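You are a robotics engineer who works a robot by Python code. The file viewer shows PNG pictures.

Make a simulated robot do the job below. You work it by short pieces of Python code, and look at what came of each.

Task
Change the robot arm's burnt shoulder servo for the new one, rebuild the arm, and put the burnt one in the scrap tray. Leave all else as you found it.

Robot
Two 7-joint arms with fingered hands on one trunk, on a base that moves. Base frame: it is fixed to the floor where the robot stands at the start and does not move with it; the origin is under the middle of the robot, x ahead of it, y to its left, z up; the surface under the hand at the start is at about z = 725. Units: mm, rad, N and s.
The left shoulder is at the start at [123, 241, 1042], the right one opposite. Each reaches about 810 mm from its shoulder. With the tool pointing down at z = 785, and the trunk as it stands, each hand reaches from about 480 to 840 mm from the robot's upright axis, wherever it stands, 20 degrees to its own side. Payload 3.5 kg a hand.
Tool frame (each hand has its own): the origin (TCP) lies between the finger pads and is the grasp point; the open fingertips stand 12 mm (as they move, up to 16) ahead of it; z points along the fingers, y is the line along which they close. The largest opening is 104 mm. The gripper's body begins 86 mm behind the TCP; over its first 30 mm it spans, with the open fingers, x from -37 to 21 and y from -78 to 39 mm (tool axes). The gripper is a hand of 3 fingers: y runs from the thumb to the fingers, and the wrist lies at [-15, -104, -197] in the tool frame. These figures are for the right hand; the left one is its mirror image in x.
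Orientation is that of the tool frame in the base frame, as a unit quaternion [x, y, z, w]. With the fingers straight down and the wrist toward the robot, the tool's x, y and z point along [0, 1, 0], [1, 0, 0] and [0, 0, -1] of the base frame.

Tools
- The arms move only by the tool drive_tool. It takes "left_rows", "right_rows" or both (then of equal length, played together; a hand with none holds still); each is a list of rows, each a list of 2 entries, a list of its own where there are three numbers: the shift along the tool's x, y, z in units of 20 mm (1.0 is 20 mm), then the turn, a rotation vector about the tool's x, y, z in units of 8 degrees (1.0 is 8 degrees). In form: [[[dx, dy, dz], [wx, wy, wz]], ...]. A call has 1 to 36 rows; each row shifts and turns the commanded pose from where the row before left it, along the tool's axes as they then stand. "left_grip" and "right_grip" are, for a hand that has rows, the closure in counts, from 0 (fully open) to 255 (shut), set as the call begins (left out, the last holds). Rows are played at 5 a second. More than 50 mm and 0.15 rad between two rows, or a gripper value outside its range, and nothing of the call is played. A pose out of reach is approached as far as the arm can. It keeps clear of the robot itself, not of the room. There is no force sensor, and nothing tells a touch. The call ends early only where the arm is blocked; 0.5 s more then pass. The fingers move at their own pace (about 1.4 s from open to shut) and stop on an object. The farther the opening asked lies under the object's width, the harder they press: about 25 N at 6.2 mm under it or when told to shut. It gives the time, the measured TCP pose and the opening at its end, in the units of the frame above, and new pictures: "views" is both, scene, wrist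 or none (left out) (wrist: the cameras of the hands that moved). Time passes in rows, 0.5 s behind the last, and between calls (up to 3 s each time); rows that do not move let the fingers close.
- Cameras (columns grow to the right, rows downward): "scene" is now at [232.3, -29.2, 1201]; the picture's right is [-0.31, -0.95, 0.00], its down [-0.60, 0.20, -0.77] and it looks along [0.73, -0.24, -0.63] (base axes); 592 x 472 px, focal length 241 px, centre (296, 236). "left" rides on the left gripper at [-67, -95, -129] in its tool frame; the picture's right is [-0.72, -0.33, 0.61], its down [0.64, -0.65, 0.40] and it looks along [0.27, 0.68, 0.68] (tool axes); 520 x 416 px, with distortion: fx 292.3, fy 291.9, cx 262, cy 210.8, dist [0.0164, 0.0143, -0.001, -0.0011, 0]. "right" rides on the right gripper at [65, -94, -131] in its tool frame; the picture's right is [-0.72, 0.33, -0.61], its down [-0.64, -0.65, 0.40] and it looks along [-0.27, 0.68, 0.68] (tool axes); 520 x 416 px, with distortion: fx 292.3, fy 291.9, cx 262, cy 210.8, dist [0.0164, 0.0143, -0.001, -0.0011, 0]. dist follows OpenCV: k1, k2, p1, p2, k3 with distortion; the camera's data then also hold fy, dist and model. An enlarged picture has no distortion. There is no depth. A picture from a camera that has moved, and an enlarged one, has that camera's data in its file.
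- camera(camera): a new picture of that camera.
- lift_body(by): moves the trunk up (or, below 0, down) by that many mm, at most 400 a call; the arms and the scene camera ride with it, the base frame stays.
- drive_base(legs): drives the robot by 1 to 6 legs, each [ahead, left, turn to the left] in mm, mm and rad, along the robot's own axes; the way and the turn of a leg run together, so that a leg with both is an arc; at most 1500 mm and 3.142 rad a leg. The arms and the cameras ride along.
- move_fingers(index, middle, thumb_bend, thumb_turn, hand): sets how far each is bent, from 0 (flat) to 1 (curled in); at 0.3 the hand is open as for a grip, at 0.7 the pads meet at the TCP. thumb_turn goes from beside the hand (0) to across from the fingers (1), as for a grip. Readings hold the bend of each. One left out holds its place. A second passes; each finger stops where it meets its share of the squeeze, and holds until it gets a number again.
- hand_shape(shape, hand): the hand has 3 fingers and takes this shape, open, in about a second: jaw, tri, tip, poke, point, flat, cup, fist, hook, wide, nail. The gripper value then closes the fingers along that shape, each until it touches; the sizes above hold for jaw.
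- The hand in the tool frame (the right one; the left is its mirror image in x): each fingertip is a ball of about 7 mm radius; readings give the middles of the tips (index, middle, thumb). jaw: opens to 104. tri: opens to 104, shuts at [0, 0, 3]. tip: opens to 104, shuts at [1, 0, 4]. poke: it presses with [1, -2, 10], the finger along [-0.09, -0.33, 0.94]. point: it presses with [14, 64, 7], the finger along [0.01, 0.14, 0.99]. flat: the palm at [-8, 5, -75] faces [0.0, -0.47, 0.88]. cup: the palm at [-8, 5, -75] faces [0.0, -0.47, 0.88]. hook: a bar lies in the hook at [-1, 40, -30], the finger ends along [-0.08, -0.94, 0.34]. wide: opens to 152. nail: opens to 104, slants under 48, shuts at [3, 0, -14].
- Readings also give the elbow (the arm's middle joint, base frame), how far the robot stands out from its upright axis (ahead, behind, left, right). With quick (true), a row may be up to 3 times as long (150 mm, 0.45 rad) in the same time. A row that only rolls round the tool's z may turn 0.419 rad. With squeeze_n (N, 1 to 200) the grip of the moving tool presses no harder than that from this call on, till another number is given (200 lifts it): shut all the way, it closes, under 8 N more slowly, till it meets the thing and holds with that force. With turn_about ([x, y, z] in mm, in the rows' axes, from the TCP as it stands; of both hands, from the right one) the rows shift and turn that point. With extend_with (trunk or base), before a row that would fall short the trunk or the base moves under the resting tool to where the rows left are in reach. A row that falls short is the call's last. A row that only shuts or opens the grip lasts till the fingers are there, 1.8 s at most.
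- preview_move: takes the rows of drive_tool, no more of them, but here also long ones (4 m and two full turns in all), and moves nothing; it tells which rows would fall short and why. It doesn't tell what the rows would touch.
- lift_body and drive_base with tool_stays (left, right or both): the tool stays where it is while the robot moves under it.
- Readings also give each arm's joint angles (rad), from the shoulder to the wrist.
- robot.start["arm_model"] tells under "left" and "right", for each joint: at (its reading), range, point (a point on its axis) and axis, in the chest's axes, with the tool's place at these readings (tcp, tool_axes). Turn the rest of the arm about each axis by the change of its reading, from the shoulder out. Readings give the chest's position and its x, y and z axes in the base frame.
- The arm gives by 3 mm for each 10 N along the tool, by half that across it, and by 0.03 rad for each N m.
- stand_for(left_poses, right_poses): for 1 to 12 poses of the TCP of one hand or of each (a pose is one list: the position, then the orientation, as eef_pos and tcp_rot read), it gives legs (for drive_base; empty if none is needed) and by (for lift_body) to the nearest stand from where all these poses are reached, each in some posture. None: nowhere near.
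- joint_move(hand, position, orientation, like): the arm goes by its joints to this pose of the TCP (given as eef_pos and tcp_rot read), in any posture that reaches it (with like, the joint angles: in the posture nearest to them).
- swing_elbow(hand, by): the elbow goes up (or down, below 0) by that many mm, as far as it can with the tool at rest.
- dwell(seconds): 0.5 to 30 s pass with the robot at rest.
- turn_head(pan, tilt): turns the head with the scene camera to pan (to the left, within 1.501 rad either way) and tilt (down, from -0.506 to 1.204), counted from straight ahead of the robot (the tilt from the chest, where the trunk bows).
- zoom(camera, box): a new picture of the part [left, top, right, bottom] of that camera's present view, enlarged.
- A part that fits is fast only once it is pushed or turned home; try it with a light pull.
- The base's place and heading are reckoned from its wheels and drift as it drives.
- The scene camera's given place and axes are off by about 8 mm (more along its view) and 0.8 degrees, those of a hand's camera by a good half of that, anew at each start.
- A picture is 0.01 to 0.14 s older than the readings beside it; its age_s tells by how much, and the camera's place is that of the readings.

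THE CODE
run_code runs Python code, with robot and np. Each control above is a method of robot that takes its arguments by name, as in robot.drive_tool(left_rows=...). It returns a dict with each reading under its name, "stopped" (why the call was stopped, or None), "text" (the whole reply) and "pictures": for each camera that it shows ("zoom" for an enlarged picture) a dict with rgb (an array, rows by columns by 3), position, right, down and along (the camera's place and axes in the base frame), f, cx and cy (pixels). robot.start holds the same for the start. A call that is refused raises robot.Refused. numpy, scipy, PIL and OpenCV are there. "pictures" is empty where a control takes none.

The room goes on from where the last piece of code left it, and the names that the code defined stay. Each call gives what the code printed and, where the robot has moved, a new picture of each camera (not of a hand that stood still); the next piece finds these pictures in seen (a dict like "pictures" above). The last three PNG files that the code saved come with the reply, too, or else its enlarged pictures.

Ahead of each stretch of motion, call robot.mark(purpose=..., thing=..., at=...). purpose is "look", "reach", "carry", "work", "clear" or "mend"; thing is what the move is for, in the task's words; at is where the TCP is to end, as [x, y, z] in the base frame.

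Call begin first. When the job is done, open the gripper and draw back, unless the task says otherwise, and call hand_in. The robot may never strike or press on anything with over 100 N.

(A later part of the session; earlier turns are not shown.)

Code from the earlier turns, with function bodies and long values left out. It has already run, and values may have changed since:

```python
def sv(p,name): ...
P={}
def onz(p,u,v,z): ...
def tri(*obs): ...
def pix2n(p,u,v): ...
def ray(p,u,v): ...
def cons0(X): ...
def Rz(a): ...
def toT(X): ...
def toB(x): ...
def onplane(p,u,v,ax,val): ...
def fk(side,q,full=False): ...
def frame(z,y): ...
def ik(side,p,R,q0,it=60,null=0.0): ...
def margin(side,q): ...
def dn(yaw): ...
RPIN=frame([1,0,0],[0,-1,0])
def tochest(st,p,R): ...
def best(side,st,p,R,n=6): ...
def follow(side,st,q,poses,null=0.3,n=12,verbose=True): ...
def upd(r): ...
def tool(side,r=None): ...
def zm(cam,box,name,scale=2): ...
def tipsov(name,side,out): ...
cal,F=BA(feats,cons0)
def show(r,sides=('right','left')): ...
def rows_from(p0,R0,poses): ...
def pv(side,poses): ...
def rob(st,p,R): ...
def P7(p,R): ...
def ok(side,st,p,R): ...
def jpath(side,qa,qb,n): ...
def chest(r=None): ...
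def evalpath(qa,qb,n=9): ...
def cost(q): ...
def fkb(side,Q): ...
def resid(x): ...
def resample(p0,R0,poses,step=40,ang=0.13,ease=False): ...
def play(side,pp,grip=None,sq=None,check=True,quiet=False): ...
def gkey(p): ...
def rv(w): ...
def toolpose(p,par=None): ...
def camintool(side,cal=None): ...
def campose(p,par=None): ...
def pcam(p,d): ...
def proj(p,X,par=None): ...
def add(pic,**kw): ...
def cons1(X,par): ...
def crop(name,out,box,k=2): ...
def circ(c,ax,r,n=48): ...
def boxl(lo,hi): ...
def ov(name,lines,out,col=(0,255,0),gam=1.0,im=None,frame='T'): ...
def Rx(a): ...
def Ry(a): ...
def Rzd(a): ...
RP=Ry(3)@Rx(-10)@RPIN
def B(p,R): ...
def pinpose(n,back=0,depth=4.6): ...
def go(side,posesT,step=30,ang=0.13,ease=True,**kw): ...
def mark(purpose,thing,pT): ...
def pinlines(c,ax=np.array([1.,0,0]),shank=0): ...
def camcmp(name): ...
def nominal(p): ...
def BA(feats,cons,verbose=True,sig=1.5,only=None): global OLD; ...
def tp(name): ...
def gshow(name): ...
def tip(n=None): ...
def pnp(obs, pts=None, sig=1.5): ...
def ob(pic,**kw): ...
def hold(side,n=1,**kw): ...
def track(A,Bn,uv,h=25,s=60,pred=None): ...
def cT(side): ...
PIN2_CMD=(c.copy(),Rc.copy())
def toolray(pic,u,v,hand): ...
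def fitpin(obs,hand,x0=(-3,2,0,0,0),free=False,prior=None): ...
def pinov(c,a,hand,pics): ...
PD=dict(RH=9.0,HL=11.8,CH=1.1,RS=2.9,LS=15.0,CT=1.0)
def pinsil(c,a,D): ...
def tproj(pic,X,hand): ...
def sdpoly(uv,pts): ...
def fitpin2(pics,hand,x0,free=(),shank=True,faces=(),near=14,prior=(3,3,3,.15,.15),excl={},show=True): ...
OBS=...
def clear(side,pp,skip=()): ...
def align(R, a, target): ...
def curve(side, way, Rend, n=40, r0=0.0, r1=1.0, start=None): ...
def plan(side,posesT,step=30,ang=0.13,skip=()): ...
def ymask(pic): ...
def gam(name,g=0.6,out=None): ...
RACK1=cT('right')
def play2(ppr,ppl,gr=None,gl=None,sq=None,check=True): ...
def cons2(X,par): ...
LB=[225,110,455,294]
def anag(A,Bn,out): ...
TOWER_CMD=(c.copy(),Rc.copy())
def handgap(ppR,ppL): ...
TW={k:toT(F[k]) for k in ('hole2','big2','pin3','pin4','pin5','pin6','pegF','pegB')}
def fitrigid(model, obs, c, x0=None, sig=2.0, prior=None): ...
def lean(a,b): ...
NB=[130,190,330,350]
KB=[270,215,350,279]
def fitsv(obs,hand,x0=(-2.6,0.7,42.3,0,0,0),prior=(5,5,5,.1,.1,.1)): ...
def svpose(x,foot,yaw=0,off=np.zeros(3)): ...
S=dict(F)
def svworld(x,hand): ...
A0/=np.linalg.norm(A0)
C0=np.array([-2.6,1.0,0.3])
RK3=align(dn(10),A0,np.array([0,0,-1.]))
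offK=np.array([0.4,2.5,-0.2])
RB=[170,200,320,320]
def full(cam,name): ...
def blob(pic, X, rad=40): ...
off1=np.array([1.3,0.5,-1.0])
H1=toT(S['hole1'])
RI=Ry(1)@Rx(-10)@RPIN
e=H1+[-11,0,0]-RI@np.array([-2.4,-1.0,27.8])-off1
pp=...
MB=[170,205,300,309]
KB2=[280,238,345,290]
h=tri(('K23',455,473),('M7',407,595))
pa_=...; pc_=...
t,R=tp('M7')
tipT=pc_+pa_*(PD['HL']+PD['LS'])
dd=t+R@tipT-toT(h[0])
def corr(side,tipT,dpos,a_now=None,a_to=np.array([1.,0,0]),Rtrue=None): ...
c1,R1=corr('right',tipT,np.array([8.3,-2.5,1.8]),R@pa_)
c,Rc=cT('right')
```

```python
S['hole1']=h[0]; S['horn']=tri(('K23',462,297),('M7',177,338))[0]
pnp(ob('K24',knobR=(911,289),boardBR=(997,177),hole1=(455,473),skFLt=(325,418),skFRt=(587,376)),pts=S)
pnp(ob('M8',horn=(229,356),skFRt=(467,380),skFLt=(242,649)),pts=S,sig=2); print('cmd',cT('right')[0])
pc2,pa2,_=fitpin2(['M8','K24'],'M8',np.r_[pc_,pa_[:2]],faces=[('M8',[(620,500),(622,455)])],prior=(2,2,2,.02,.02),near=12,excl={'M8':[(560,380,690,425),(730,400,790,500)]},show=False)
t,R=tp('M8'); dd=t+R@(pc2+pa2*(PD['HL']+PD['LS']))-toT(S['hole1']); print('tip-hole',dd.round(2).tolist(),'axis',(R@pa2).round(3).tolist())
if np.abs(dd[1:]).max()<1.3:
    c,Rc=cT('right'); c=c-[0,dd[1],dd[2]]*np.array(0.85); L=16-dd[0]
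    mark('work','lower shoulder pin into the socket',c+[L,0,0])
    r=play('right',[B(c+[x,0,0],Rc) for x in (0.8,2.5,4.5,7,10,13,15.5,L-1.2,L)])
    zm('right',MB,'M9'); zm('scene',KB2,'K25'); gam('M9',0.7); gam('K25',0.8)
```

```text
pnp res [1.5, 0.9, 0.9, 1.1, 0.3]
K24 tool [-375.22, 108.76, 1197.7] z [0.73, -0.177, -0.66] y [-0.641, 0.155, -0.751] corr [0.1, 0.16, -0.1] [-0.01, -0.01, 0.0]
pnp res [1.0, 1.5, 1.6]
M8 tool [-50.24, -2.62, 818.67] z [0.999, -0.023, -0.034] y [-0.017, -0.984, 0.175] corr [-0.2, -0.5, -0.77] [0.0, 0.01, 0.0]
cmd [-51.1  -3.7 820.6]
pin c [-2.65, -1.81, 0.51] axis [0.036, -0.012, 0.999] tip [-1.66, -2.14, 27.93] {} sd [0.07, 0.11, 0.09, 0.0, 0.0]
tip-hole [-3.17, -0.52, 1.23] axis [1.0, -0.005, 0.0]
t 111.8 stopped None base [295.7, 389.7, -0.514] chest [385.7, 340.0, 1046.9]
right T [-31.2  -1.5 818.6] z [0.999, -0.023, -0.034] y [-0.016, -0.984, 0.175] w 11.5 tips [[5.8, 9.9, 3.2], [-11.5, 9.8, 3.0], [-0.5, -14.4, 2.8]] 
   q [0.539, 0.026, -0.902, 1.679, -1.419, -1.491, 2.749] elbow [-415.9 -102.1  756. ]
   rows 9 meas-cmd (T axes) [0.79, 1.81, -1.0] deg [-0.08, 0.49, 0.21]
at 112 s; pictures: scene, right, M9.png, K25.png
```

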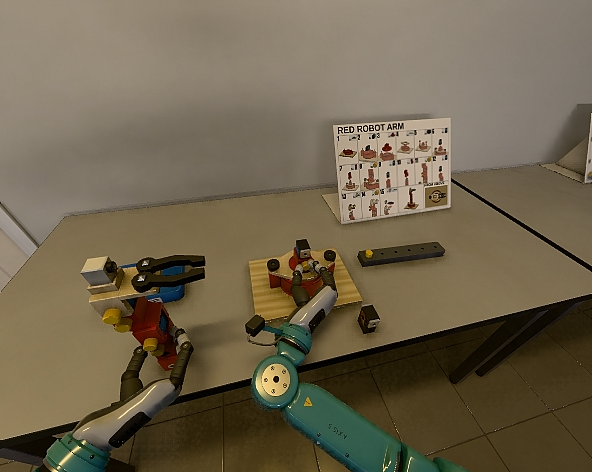

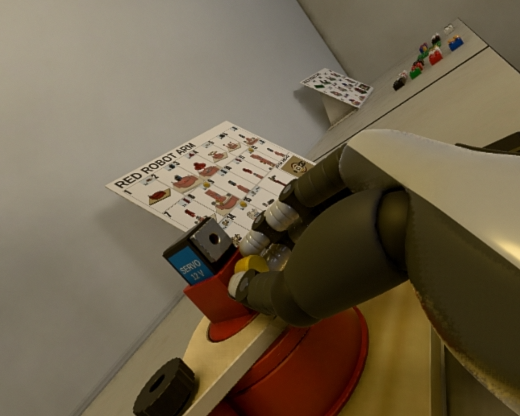

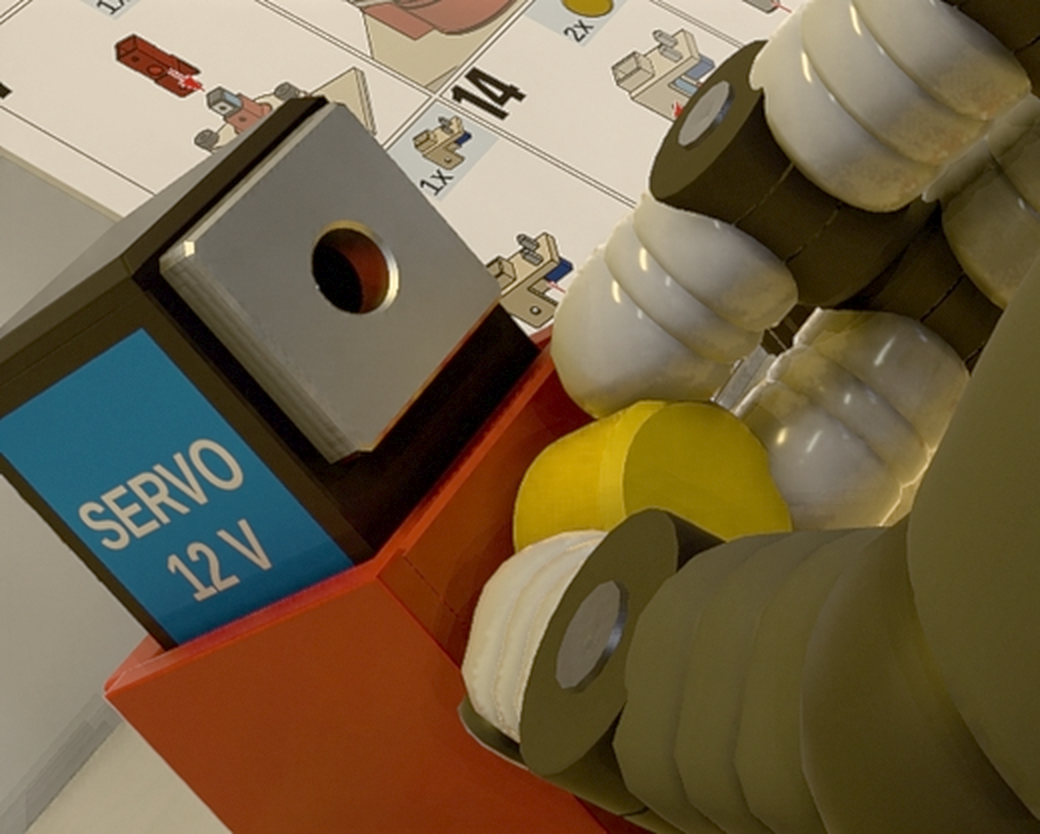

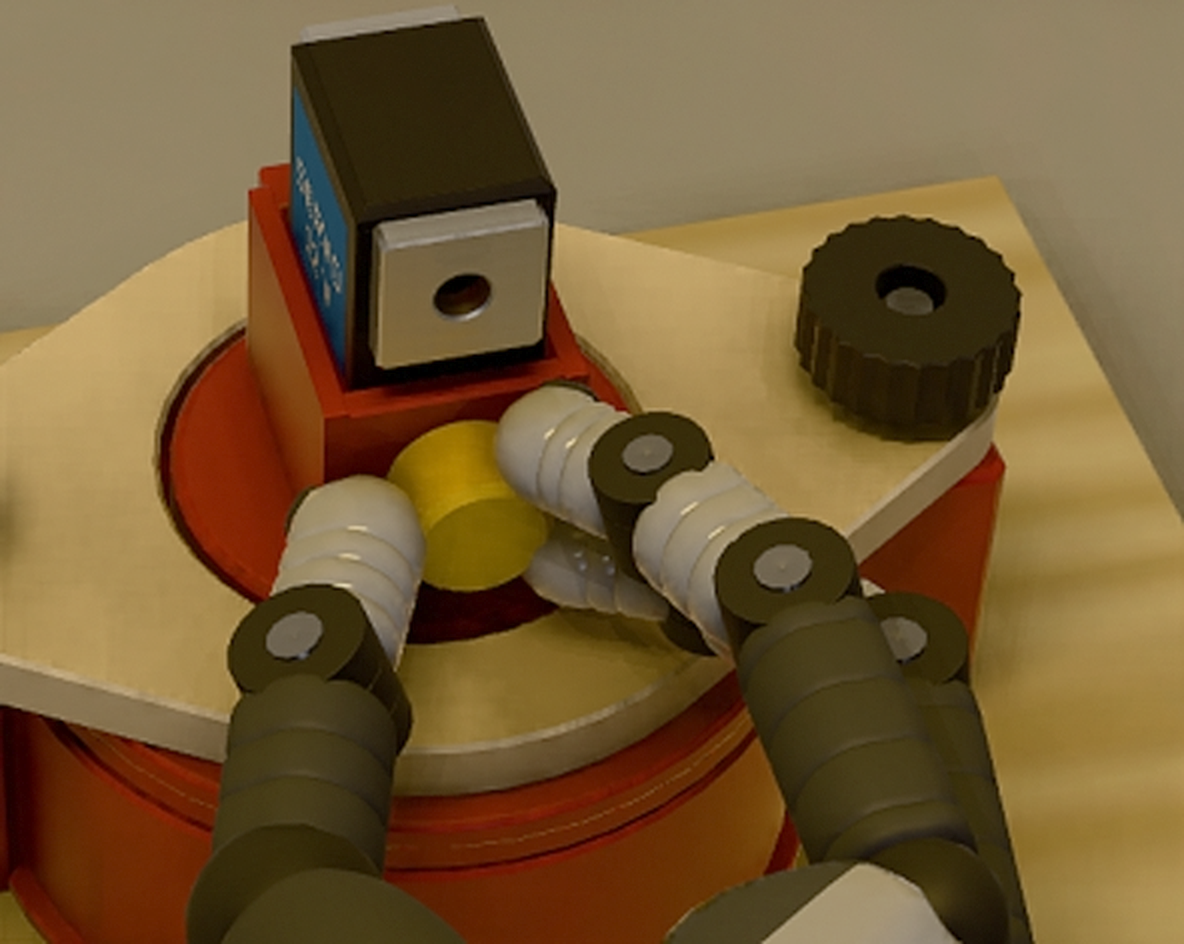

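```python
pnp(ob('K25',knobR=(911,289),boardBR=(997,177),horn=(462,296),skFLt=(325,417)),pts=S)
pnp(ob('M9',horn=(355,267),skFLt=(376,578),skBLt=(104,693)),pts=dict(S,skBLt=toB([21.2,15.2,827.4])),sig=2); print('cmd',cT('right')[0])
pc3,pa3,_=fitpin2(['M9','K25'],'M9',np.r_[pc2,pa2[:2]],shank=False,faces=[('M9',[(624,500),(626,460)]),('K25',[(490,498),(445,517)])],prior=(2,2,2,.02,.02),near=12,excl={'M9':[(570,380,690,425),(740,400,800,500)]})
t,R=tp('M9'); print('face',(t+R@pc3).round(2).tolist(),'hole',toT(S['hole1']).round(2).tolist())
# the same measure on the original pin
pnp(ob('K7',knobL=(50,489),knobR=(886,353),boardBR=(958,262)))
print('orig face',onplane('K7',534,564,2,814.5),'skFLt',onplane('K7',408,460,2,827.5),'skFRt',onplane('K7',619,425,2,827.4))
print('now face',onplane('K25',484,544,2,814.5),'skFLt',onplane('K25',325,417,2,827.5),'skFRt',onplane('K24',587,376,2,827.4))
```

```text
pnp res [2.1, 0.8, 0.7, 0.5]
K25 tool [-375.44, 108.66, 1197.56] z [0.73, -0.177, -0.66] y [-0.641, 0.155, -0.752] corr [-0.02, 0.1, -0.24] [-0.03, -0.02, 0.03]
pnp res [1.2, 3.3, 2.9]
M9 tool [-31.62, -2.05, 817.89] z [0.999, -0.022, -0.033] y [-0.016, -0.984, 0.176] corr [-0.79, -0.79, 0.12] [-0.01, 0.03, 0.02]
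cmd [-32.   -3.3 819.6]
pin c [-2.65, -1.48, 0.08] axis [0.026, -0.023, 0.999] tip [-1.95, -2.12, 27.5] {} sd [0.09, 0.11, 0.1, 0.01, 0.01]
face [-31.62, -1.06, 815.02] hole [-19.19, -0.93, 814.49]
pnp res [0.5, 0.2, 0.4]
K7 tool [-375.54, 108.69, 1197.98] z [0.73, -0.177, -0.66] y [-0.641, 0.155, -0.751] corr [-0.12, 0.13, 0.08] [-0.01, -0.01, 0.02]
orig face [-31.7  -0.2 814.5] skFLt [-19.5  15.8 827.5] skFRt [-19.4 -16.  827.4]
now face [-31.3  -1.4 814.5] skFLt [-19.1  15.1 827.5] skFRt [-19.2 -16.8 827.4]
at 112 s; pictures: o1.png
```

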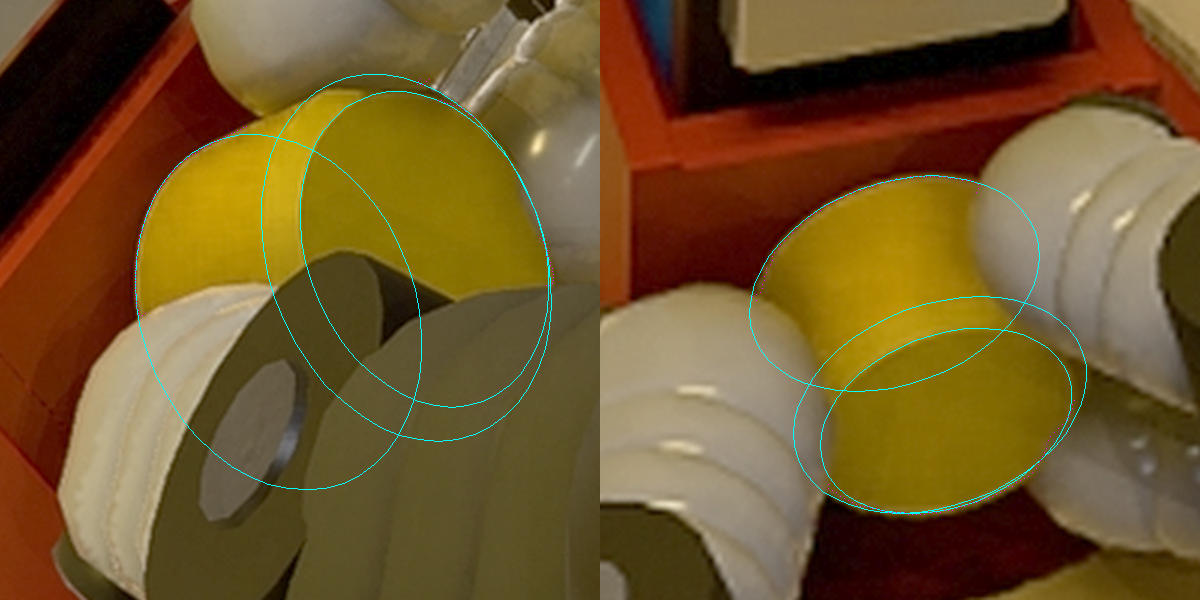

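```python
import inspect
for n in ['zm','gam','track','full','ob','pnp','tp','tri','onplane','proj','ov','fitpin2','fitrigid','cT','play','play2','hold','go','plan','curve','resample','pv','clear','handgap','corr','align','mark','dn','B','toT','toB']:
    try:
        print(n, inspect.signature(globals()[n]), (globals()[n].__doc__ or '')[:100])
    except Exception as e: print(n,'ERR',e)
print(cT('right')); print(cT('left'))
print(OBS)
print(list(F.keys())); print(list(S.keys())); print(TW)
print(LB,NB,KB,KB2,MB,RB)
print(list(P.keys()))
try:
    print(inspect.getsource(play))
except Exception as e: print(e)
```

```text
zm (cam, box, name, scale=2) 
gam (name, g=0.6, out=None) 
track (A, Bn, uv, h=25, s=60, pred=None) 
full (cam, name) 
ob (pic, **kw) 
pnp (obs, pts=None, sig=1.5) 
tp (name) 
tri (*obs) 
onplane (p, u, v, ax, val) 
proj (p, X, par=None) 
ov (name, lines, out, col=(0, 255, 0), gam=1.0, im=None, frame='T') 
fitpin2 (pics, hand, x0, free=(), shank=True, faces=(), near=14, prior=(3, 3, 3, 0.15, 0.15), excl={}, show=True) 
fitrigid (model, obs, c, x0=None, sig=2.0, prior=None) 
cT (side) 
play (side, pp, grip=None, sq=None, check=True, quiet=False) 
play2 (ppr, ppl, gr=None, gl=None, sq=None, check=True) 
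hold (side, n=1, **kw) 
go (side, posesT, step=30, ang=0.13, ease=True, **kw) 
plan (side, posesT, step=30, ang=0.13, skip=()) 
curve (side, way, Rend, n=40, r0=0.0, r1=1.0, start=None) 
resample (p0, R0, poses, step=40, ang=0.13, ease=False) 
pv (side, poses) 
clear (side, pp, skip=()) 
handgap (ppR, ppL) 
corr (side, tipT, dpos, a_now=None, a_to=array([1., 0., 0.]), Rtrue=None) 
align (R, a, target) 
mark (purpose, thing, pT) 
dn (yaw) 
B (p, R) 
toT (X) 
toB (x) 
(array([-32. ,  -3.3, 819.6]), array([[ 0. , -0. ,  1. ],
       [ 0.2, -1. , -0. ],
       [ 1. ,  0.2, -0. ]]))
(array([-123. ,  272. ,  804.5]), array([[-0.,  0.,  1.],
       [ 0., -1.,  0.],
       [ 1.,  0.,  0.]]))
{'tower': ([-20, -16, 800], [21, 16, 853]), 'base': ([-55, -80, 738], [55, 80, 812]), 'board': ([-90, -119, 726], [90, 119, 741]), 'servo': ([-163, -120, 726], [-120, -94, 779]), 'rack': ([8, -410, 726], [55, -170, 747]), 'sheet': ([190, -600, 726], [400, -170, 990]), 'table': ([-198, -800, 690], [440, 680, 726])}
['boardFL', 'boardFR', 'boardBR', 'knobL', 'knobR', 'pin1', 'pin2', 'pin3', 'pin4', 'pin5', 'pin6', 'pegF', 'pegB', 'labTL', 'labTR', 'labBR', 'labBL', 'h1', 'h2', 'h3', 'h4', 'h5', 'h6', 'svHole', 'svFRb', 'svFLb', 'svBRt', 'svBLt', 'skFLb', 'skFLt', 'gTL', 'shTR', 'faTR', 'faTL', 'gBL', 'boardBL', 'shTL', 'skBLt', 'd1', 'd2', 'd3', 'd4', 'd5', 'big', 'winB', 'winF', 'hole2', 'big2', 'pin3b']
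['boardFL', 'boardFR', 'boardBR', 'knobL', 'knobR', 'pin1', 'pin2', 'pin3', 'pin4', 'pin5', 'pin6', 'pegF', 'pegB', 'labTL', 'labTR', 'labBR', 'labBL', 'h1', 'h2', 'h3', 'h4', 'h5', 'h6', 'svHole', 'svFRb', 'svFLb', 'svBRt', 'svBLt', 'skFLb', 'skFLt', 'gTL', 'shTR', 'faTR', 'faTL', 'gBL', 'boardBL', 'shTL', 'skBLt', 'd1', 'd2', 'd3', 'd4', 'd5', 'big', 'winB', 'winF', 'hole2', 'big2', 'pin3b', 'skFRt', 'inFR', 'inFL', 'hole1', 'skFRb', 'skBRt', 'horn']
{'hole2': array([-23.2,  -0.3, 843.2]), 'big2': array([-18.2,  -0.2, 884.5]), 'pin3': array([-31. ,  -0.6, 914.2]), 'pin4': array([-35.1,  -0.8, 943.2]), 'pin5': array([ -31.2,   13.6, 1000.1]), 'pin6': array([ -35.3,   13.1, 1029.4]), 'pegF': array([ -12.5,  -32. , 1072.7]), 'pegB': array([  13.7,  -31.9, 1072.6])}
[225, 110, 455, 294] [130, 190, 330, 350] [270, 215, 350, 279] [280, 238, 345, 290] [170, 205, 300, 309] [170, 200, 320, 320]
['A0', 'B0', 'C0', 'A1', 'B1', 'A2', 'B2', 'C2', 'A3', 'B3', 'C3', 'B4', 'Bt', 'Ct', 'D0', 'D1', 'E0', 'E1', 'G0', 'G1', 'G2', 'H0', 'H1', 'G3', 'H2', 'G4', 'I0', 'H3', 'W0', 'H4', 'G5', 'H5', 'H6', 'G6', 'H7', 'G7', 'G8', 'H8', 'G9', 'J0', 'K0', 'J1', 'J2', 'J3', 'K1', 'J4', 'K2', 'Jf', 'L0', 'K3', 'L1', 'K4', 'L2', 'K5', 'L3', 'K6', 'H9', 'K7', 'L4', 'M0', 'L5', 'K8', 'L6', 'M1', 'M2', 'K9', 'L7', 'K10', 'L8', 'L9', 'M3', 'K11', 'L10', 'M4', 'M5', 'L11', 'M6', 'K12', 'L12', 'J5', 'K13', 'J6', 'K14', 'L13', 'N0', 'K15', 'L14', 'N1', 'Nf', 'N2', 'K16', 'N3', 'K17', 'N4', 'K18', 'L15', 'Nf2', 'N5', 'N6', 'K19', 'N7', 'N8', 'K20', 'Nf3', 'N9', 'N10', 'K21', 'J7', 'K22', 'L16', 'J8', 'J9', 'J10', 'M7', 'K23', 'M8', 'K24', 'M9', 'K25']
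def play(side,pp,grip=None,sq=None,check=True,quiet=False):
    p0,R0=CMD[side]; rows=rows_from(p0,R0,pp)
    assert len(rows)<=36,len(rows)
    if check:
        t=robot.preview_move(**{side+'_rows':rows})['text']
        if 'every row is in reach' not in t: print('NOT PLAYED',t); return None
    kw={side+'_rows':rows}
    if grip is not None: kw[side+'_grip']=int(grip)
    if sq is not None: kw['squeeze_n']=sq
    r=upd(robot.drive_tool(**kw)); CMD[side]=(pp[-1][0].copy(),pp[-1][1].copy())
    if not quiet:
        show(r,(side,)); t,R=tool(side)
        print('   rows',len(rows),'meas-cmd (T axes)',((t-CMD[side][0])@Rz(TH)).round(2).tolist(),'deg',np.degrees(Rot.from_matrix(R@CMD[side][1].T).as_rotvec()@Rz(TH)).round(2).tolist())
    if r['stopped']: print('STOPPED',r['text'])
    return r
at 112 s; pictures: none, as the robot has not moved
```

```python
print(RP.round(3),RI.round(3),RPIN.round(3)); print(RK3.round(3), C0, A0, offK, RACK1, PIN2_CMD, TOWER_CMD)
np.set_printoptions(precision=2,suppress=True)
zm('scene',[220,150,400,294],'K26')
zm('right',MB,'M10')
```

```text
[[ 0.1  0.   1. ]
 [ 0.2 -1.   0. ]
 [ 1.   0.2 -0.1]] [[ 0.   0.   1. ]
 [ 0.2 -1.   0. ]
 [ 1.   0.2 -0. ]] [[-0.  0.  1.]
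 [ 0. -1.  0.]
 [ 1.  0.  0.]]
[[-0.2  1.   0. ]
 [ 1.   0.2 -0. ]
 [-0.   0.  -1. ]] [-2.6  1.   0.3] [ 0. -0.  1.] [ 0.4  2.5 -0.2] (array([  32.5, -190.4,  760.9]), array([[-0.2,  1. , -0. ],
       [ 1. ,  0.2, -0.1],
       [-0.1, -0. , -1. ]])) (array([-35.9,   2.2, 846.2]), array([[ 0.1,  0. ,  1. ],
       [ 0.2, -1. , -0. ],
       [ 1. ,  0.2, -0.1]])) (array([ -3. ,  -0.9, 906. ]), array([[-0.,  0.,  1.],
       [-0., -1., -0.],
       [ 1.,  0., -0.]]))
at 112 s; pictures: K26.png, M10.png
```

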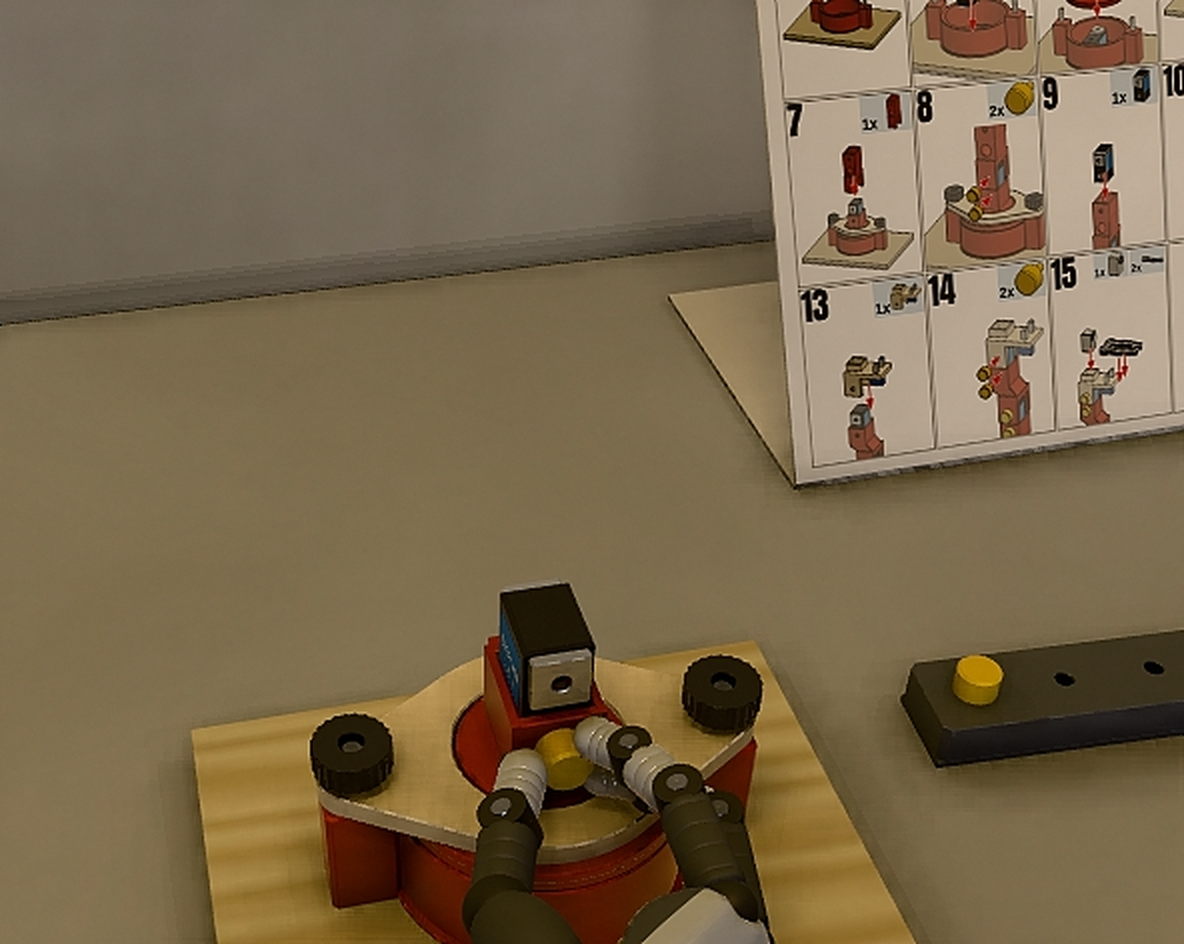

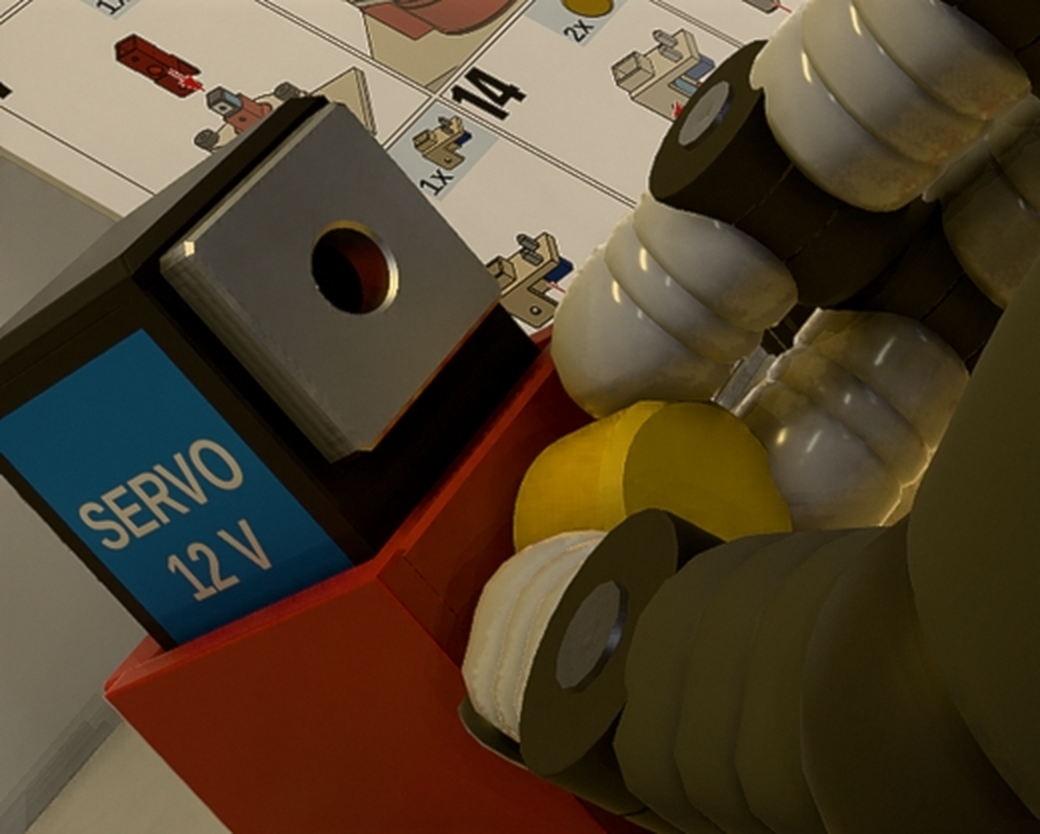

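```python
np.set_printoptions(precision=2,suppress=True)
zm('scene',KB2,'K26')
p,R=cT('right')
mark('work','lower pin of the shoulder servo',p+[1.2,0,0])
play('right',[B(p+[0.6,0,0],R),B(p+[1.2,0,0],R)])
zm('scene',KB2,'K27'); zm('right',MB,'M11')
for nm,uv in dict(knob=(911,289),skFL=(325,418)).items(): print(nm,track('K26','K27',uv,20,15))
for nm,uv in dict(corner=(378,570),hornL=(185,255),pinedge=(628,440),pinbase=(520,500),thumb=(590,635),idx=(590,380)).items(): print(nm,track('M10','M11',uv,25,25))
```

```text
t 112.5 stopped None base [295.7, 389.8, -0.515] chest [385.6, 340.1, 1046.9]
right T [-30.57  -2.09 818.4 ] z [0.999, -0.022, -0.032] y [-0.016, -0.984, 0.175] w 11.5 tips [[5.8, 9.9, 3.2], [-11.5, 9.8, 3.0], [-0.5, -14.4, 2.8]] 
   q [0.541, 0.026, -0.901, 1.676, -1.417, -1.489, 2.751] elbow [-414.72  -99.3   751.2 ]
   rows 2 meas-cmd (T axes) [0.19, 1.21, -1.2] deg [-0.06, 0.42, 0.23]
knob (array([0.1, 0. ]), 1.0)
skFL (array([-0.8, -3.3]), 0.99)
corner (array([ 0.4, -1.6]), 1.0)
hornL (array([-0.6, -2.1]), 0.99)
pinedge (array([1.4, 0.4]), 0.99)
pinbase (array([0.1, 0.1]), 1.0)
thumb (array([-0.1,  0.5]), 0.98)
idx (array([-0. ,  0.1]), 1.0)
at 113 s; pictures: scene, K26.png, K27.png, M11.png
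```

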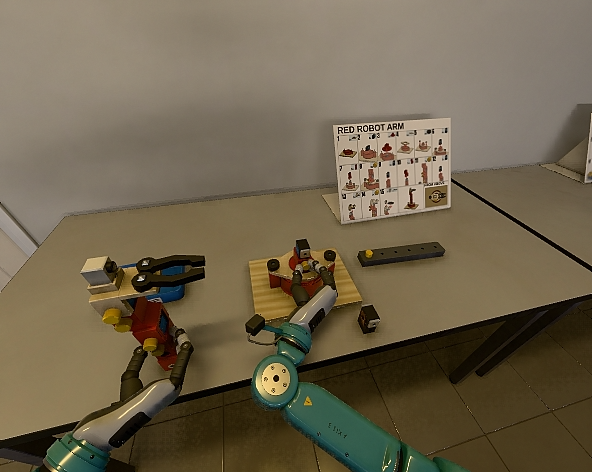

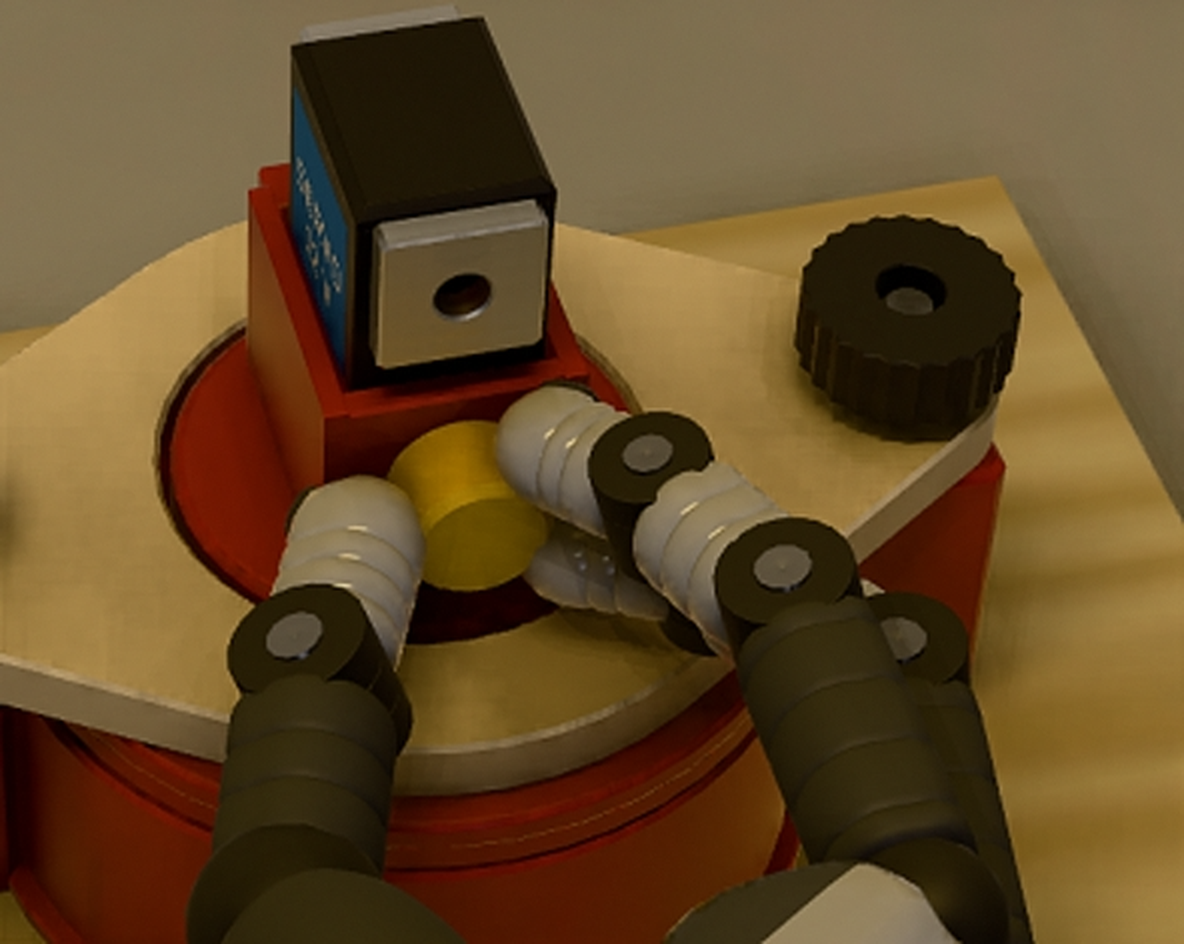

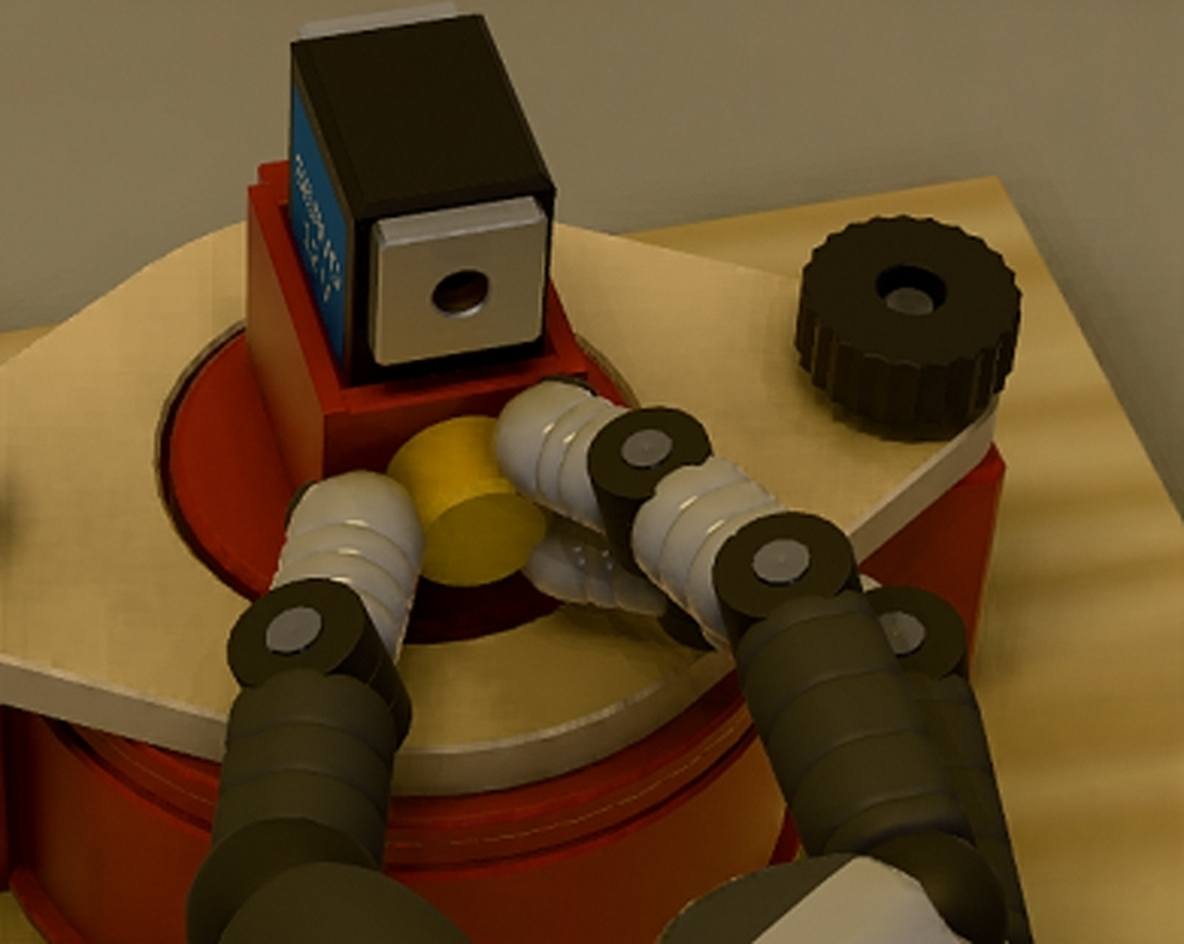

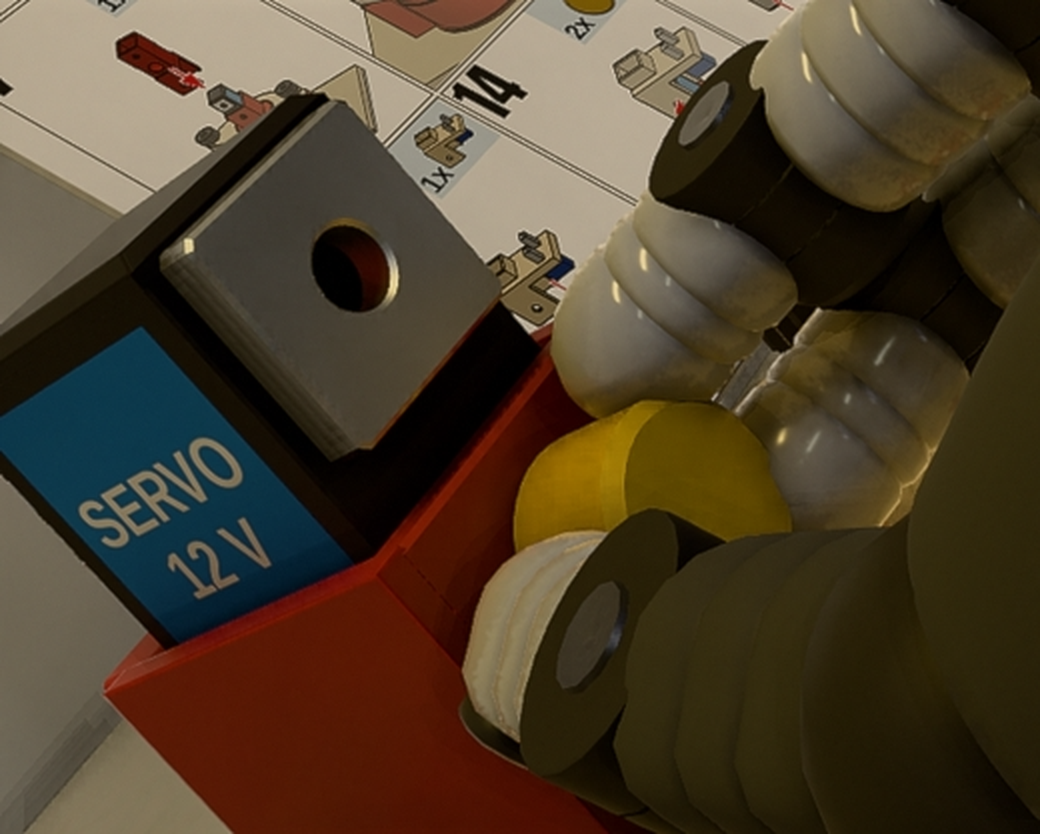

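```python
p,R=cT('right')
mark('work','lower pin of the shoulder servo (light test pull)',p+[-3.4,0,0])
play('right',[B(p+[-1.7,0,0],R),B(p+[-3.4,0,0],R)])
zm('scene',KB2,'K28'); zm('right',MB,'M12')
for nm,uv in dict(knob=(911,289),skFL=(325,418),pin=(440,520),thumb=(295,630),idx=(648,450)).items(): print(nm,track('K27','K28',uv,20,25))
for nm,uv in dict(corner=(378,570),hornL=(185,255),pinedge=(628,440),pinbase=(520,500),thumb=(590,635),idx=(590,380)).items(): print(nm,track('M11','M12',uv,25,25))
```

```text
t 113.2 stopped None base [295.7, 389.7, -0.515] chest [385.6, 340.0, 1046.9]
right T [-32.09  -0.92 818.4 ] z [0.999, -0.021, -0.033] y [-0.015, -0.985, 0.174] w 11.5 tips [[5.8, 9.9, 3.2], [-11.5, 9.8, 3.0], [-1.3, -13.9, 3.3]] 
   q [0.532, 0.026, -0.906, 1.684, -1.422, -1.492, 2.747] elbow [-418.14  -99.76  753.3 ]
   rows 2 meas-cmd (T axes) [2.07, 2.38, -1.2] deg [0.02, 0.44, 0.31]
knob (array([-0.4,  0.1]), 1.0)
skFL (array([-0.2, -0.1]), 0.99)
pin (array([-0.9, 20.8]), 0.98)
thumb (array([-0.2, 23. ]), 0.98)
idx (array([ 0.6, 20.6]), 0.97)
corner (array([-16.8,   4.1]), 0.99)
hornL (array([-14. ,   9.5]), 0.99)
pinedge (array([1. , 0.1]), 0.99)
pinbase (array([1. , 0.1]), 0.99)
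thumb (array([3.1, 2.8]), 0.97)
idx (array([0.3, 0.5]), 0.99)
at 113 s; pictures: scene, K28.png, M12.png
```

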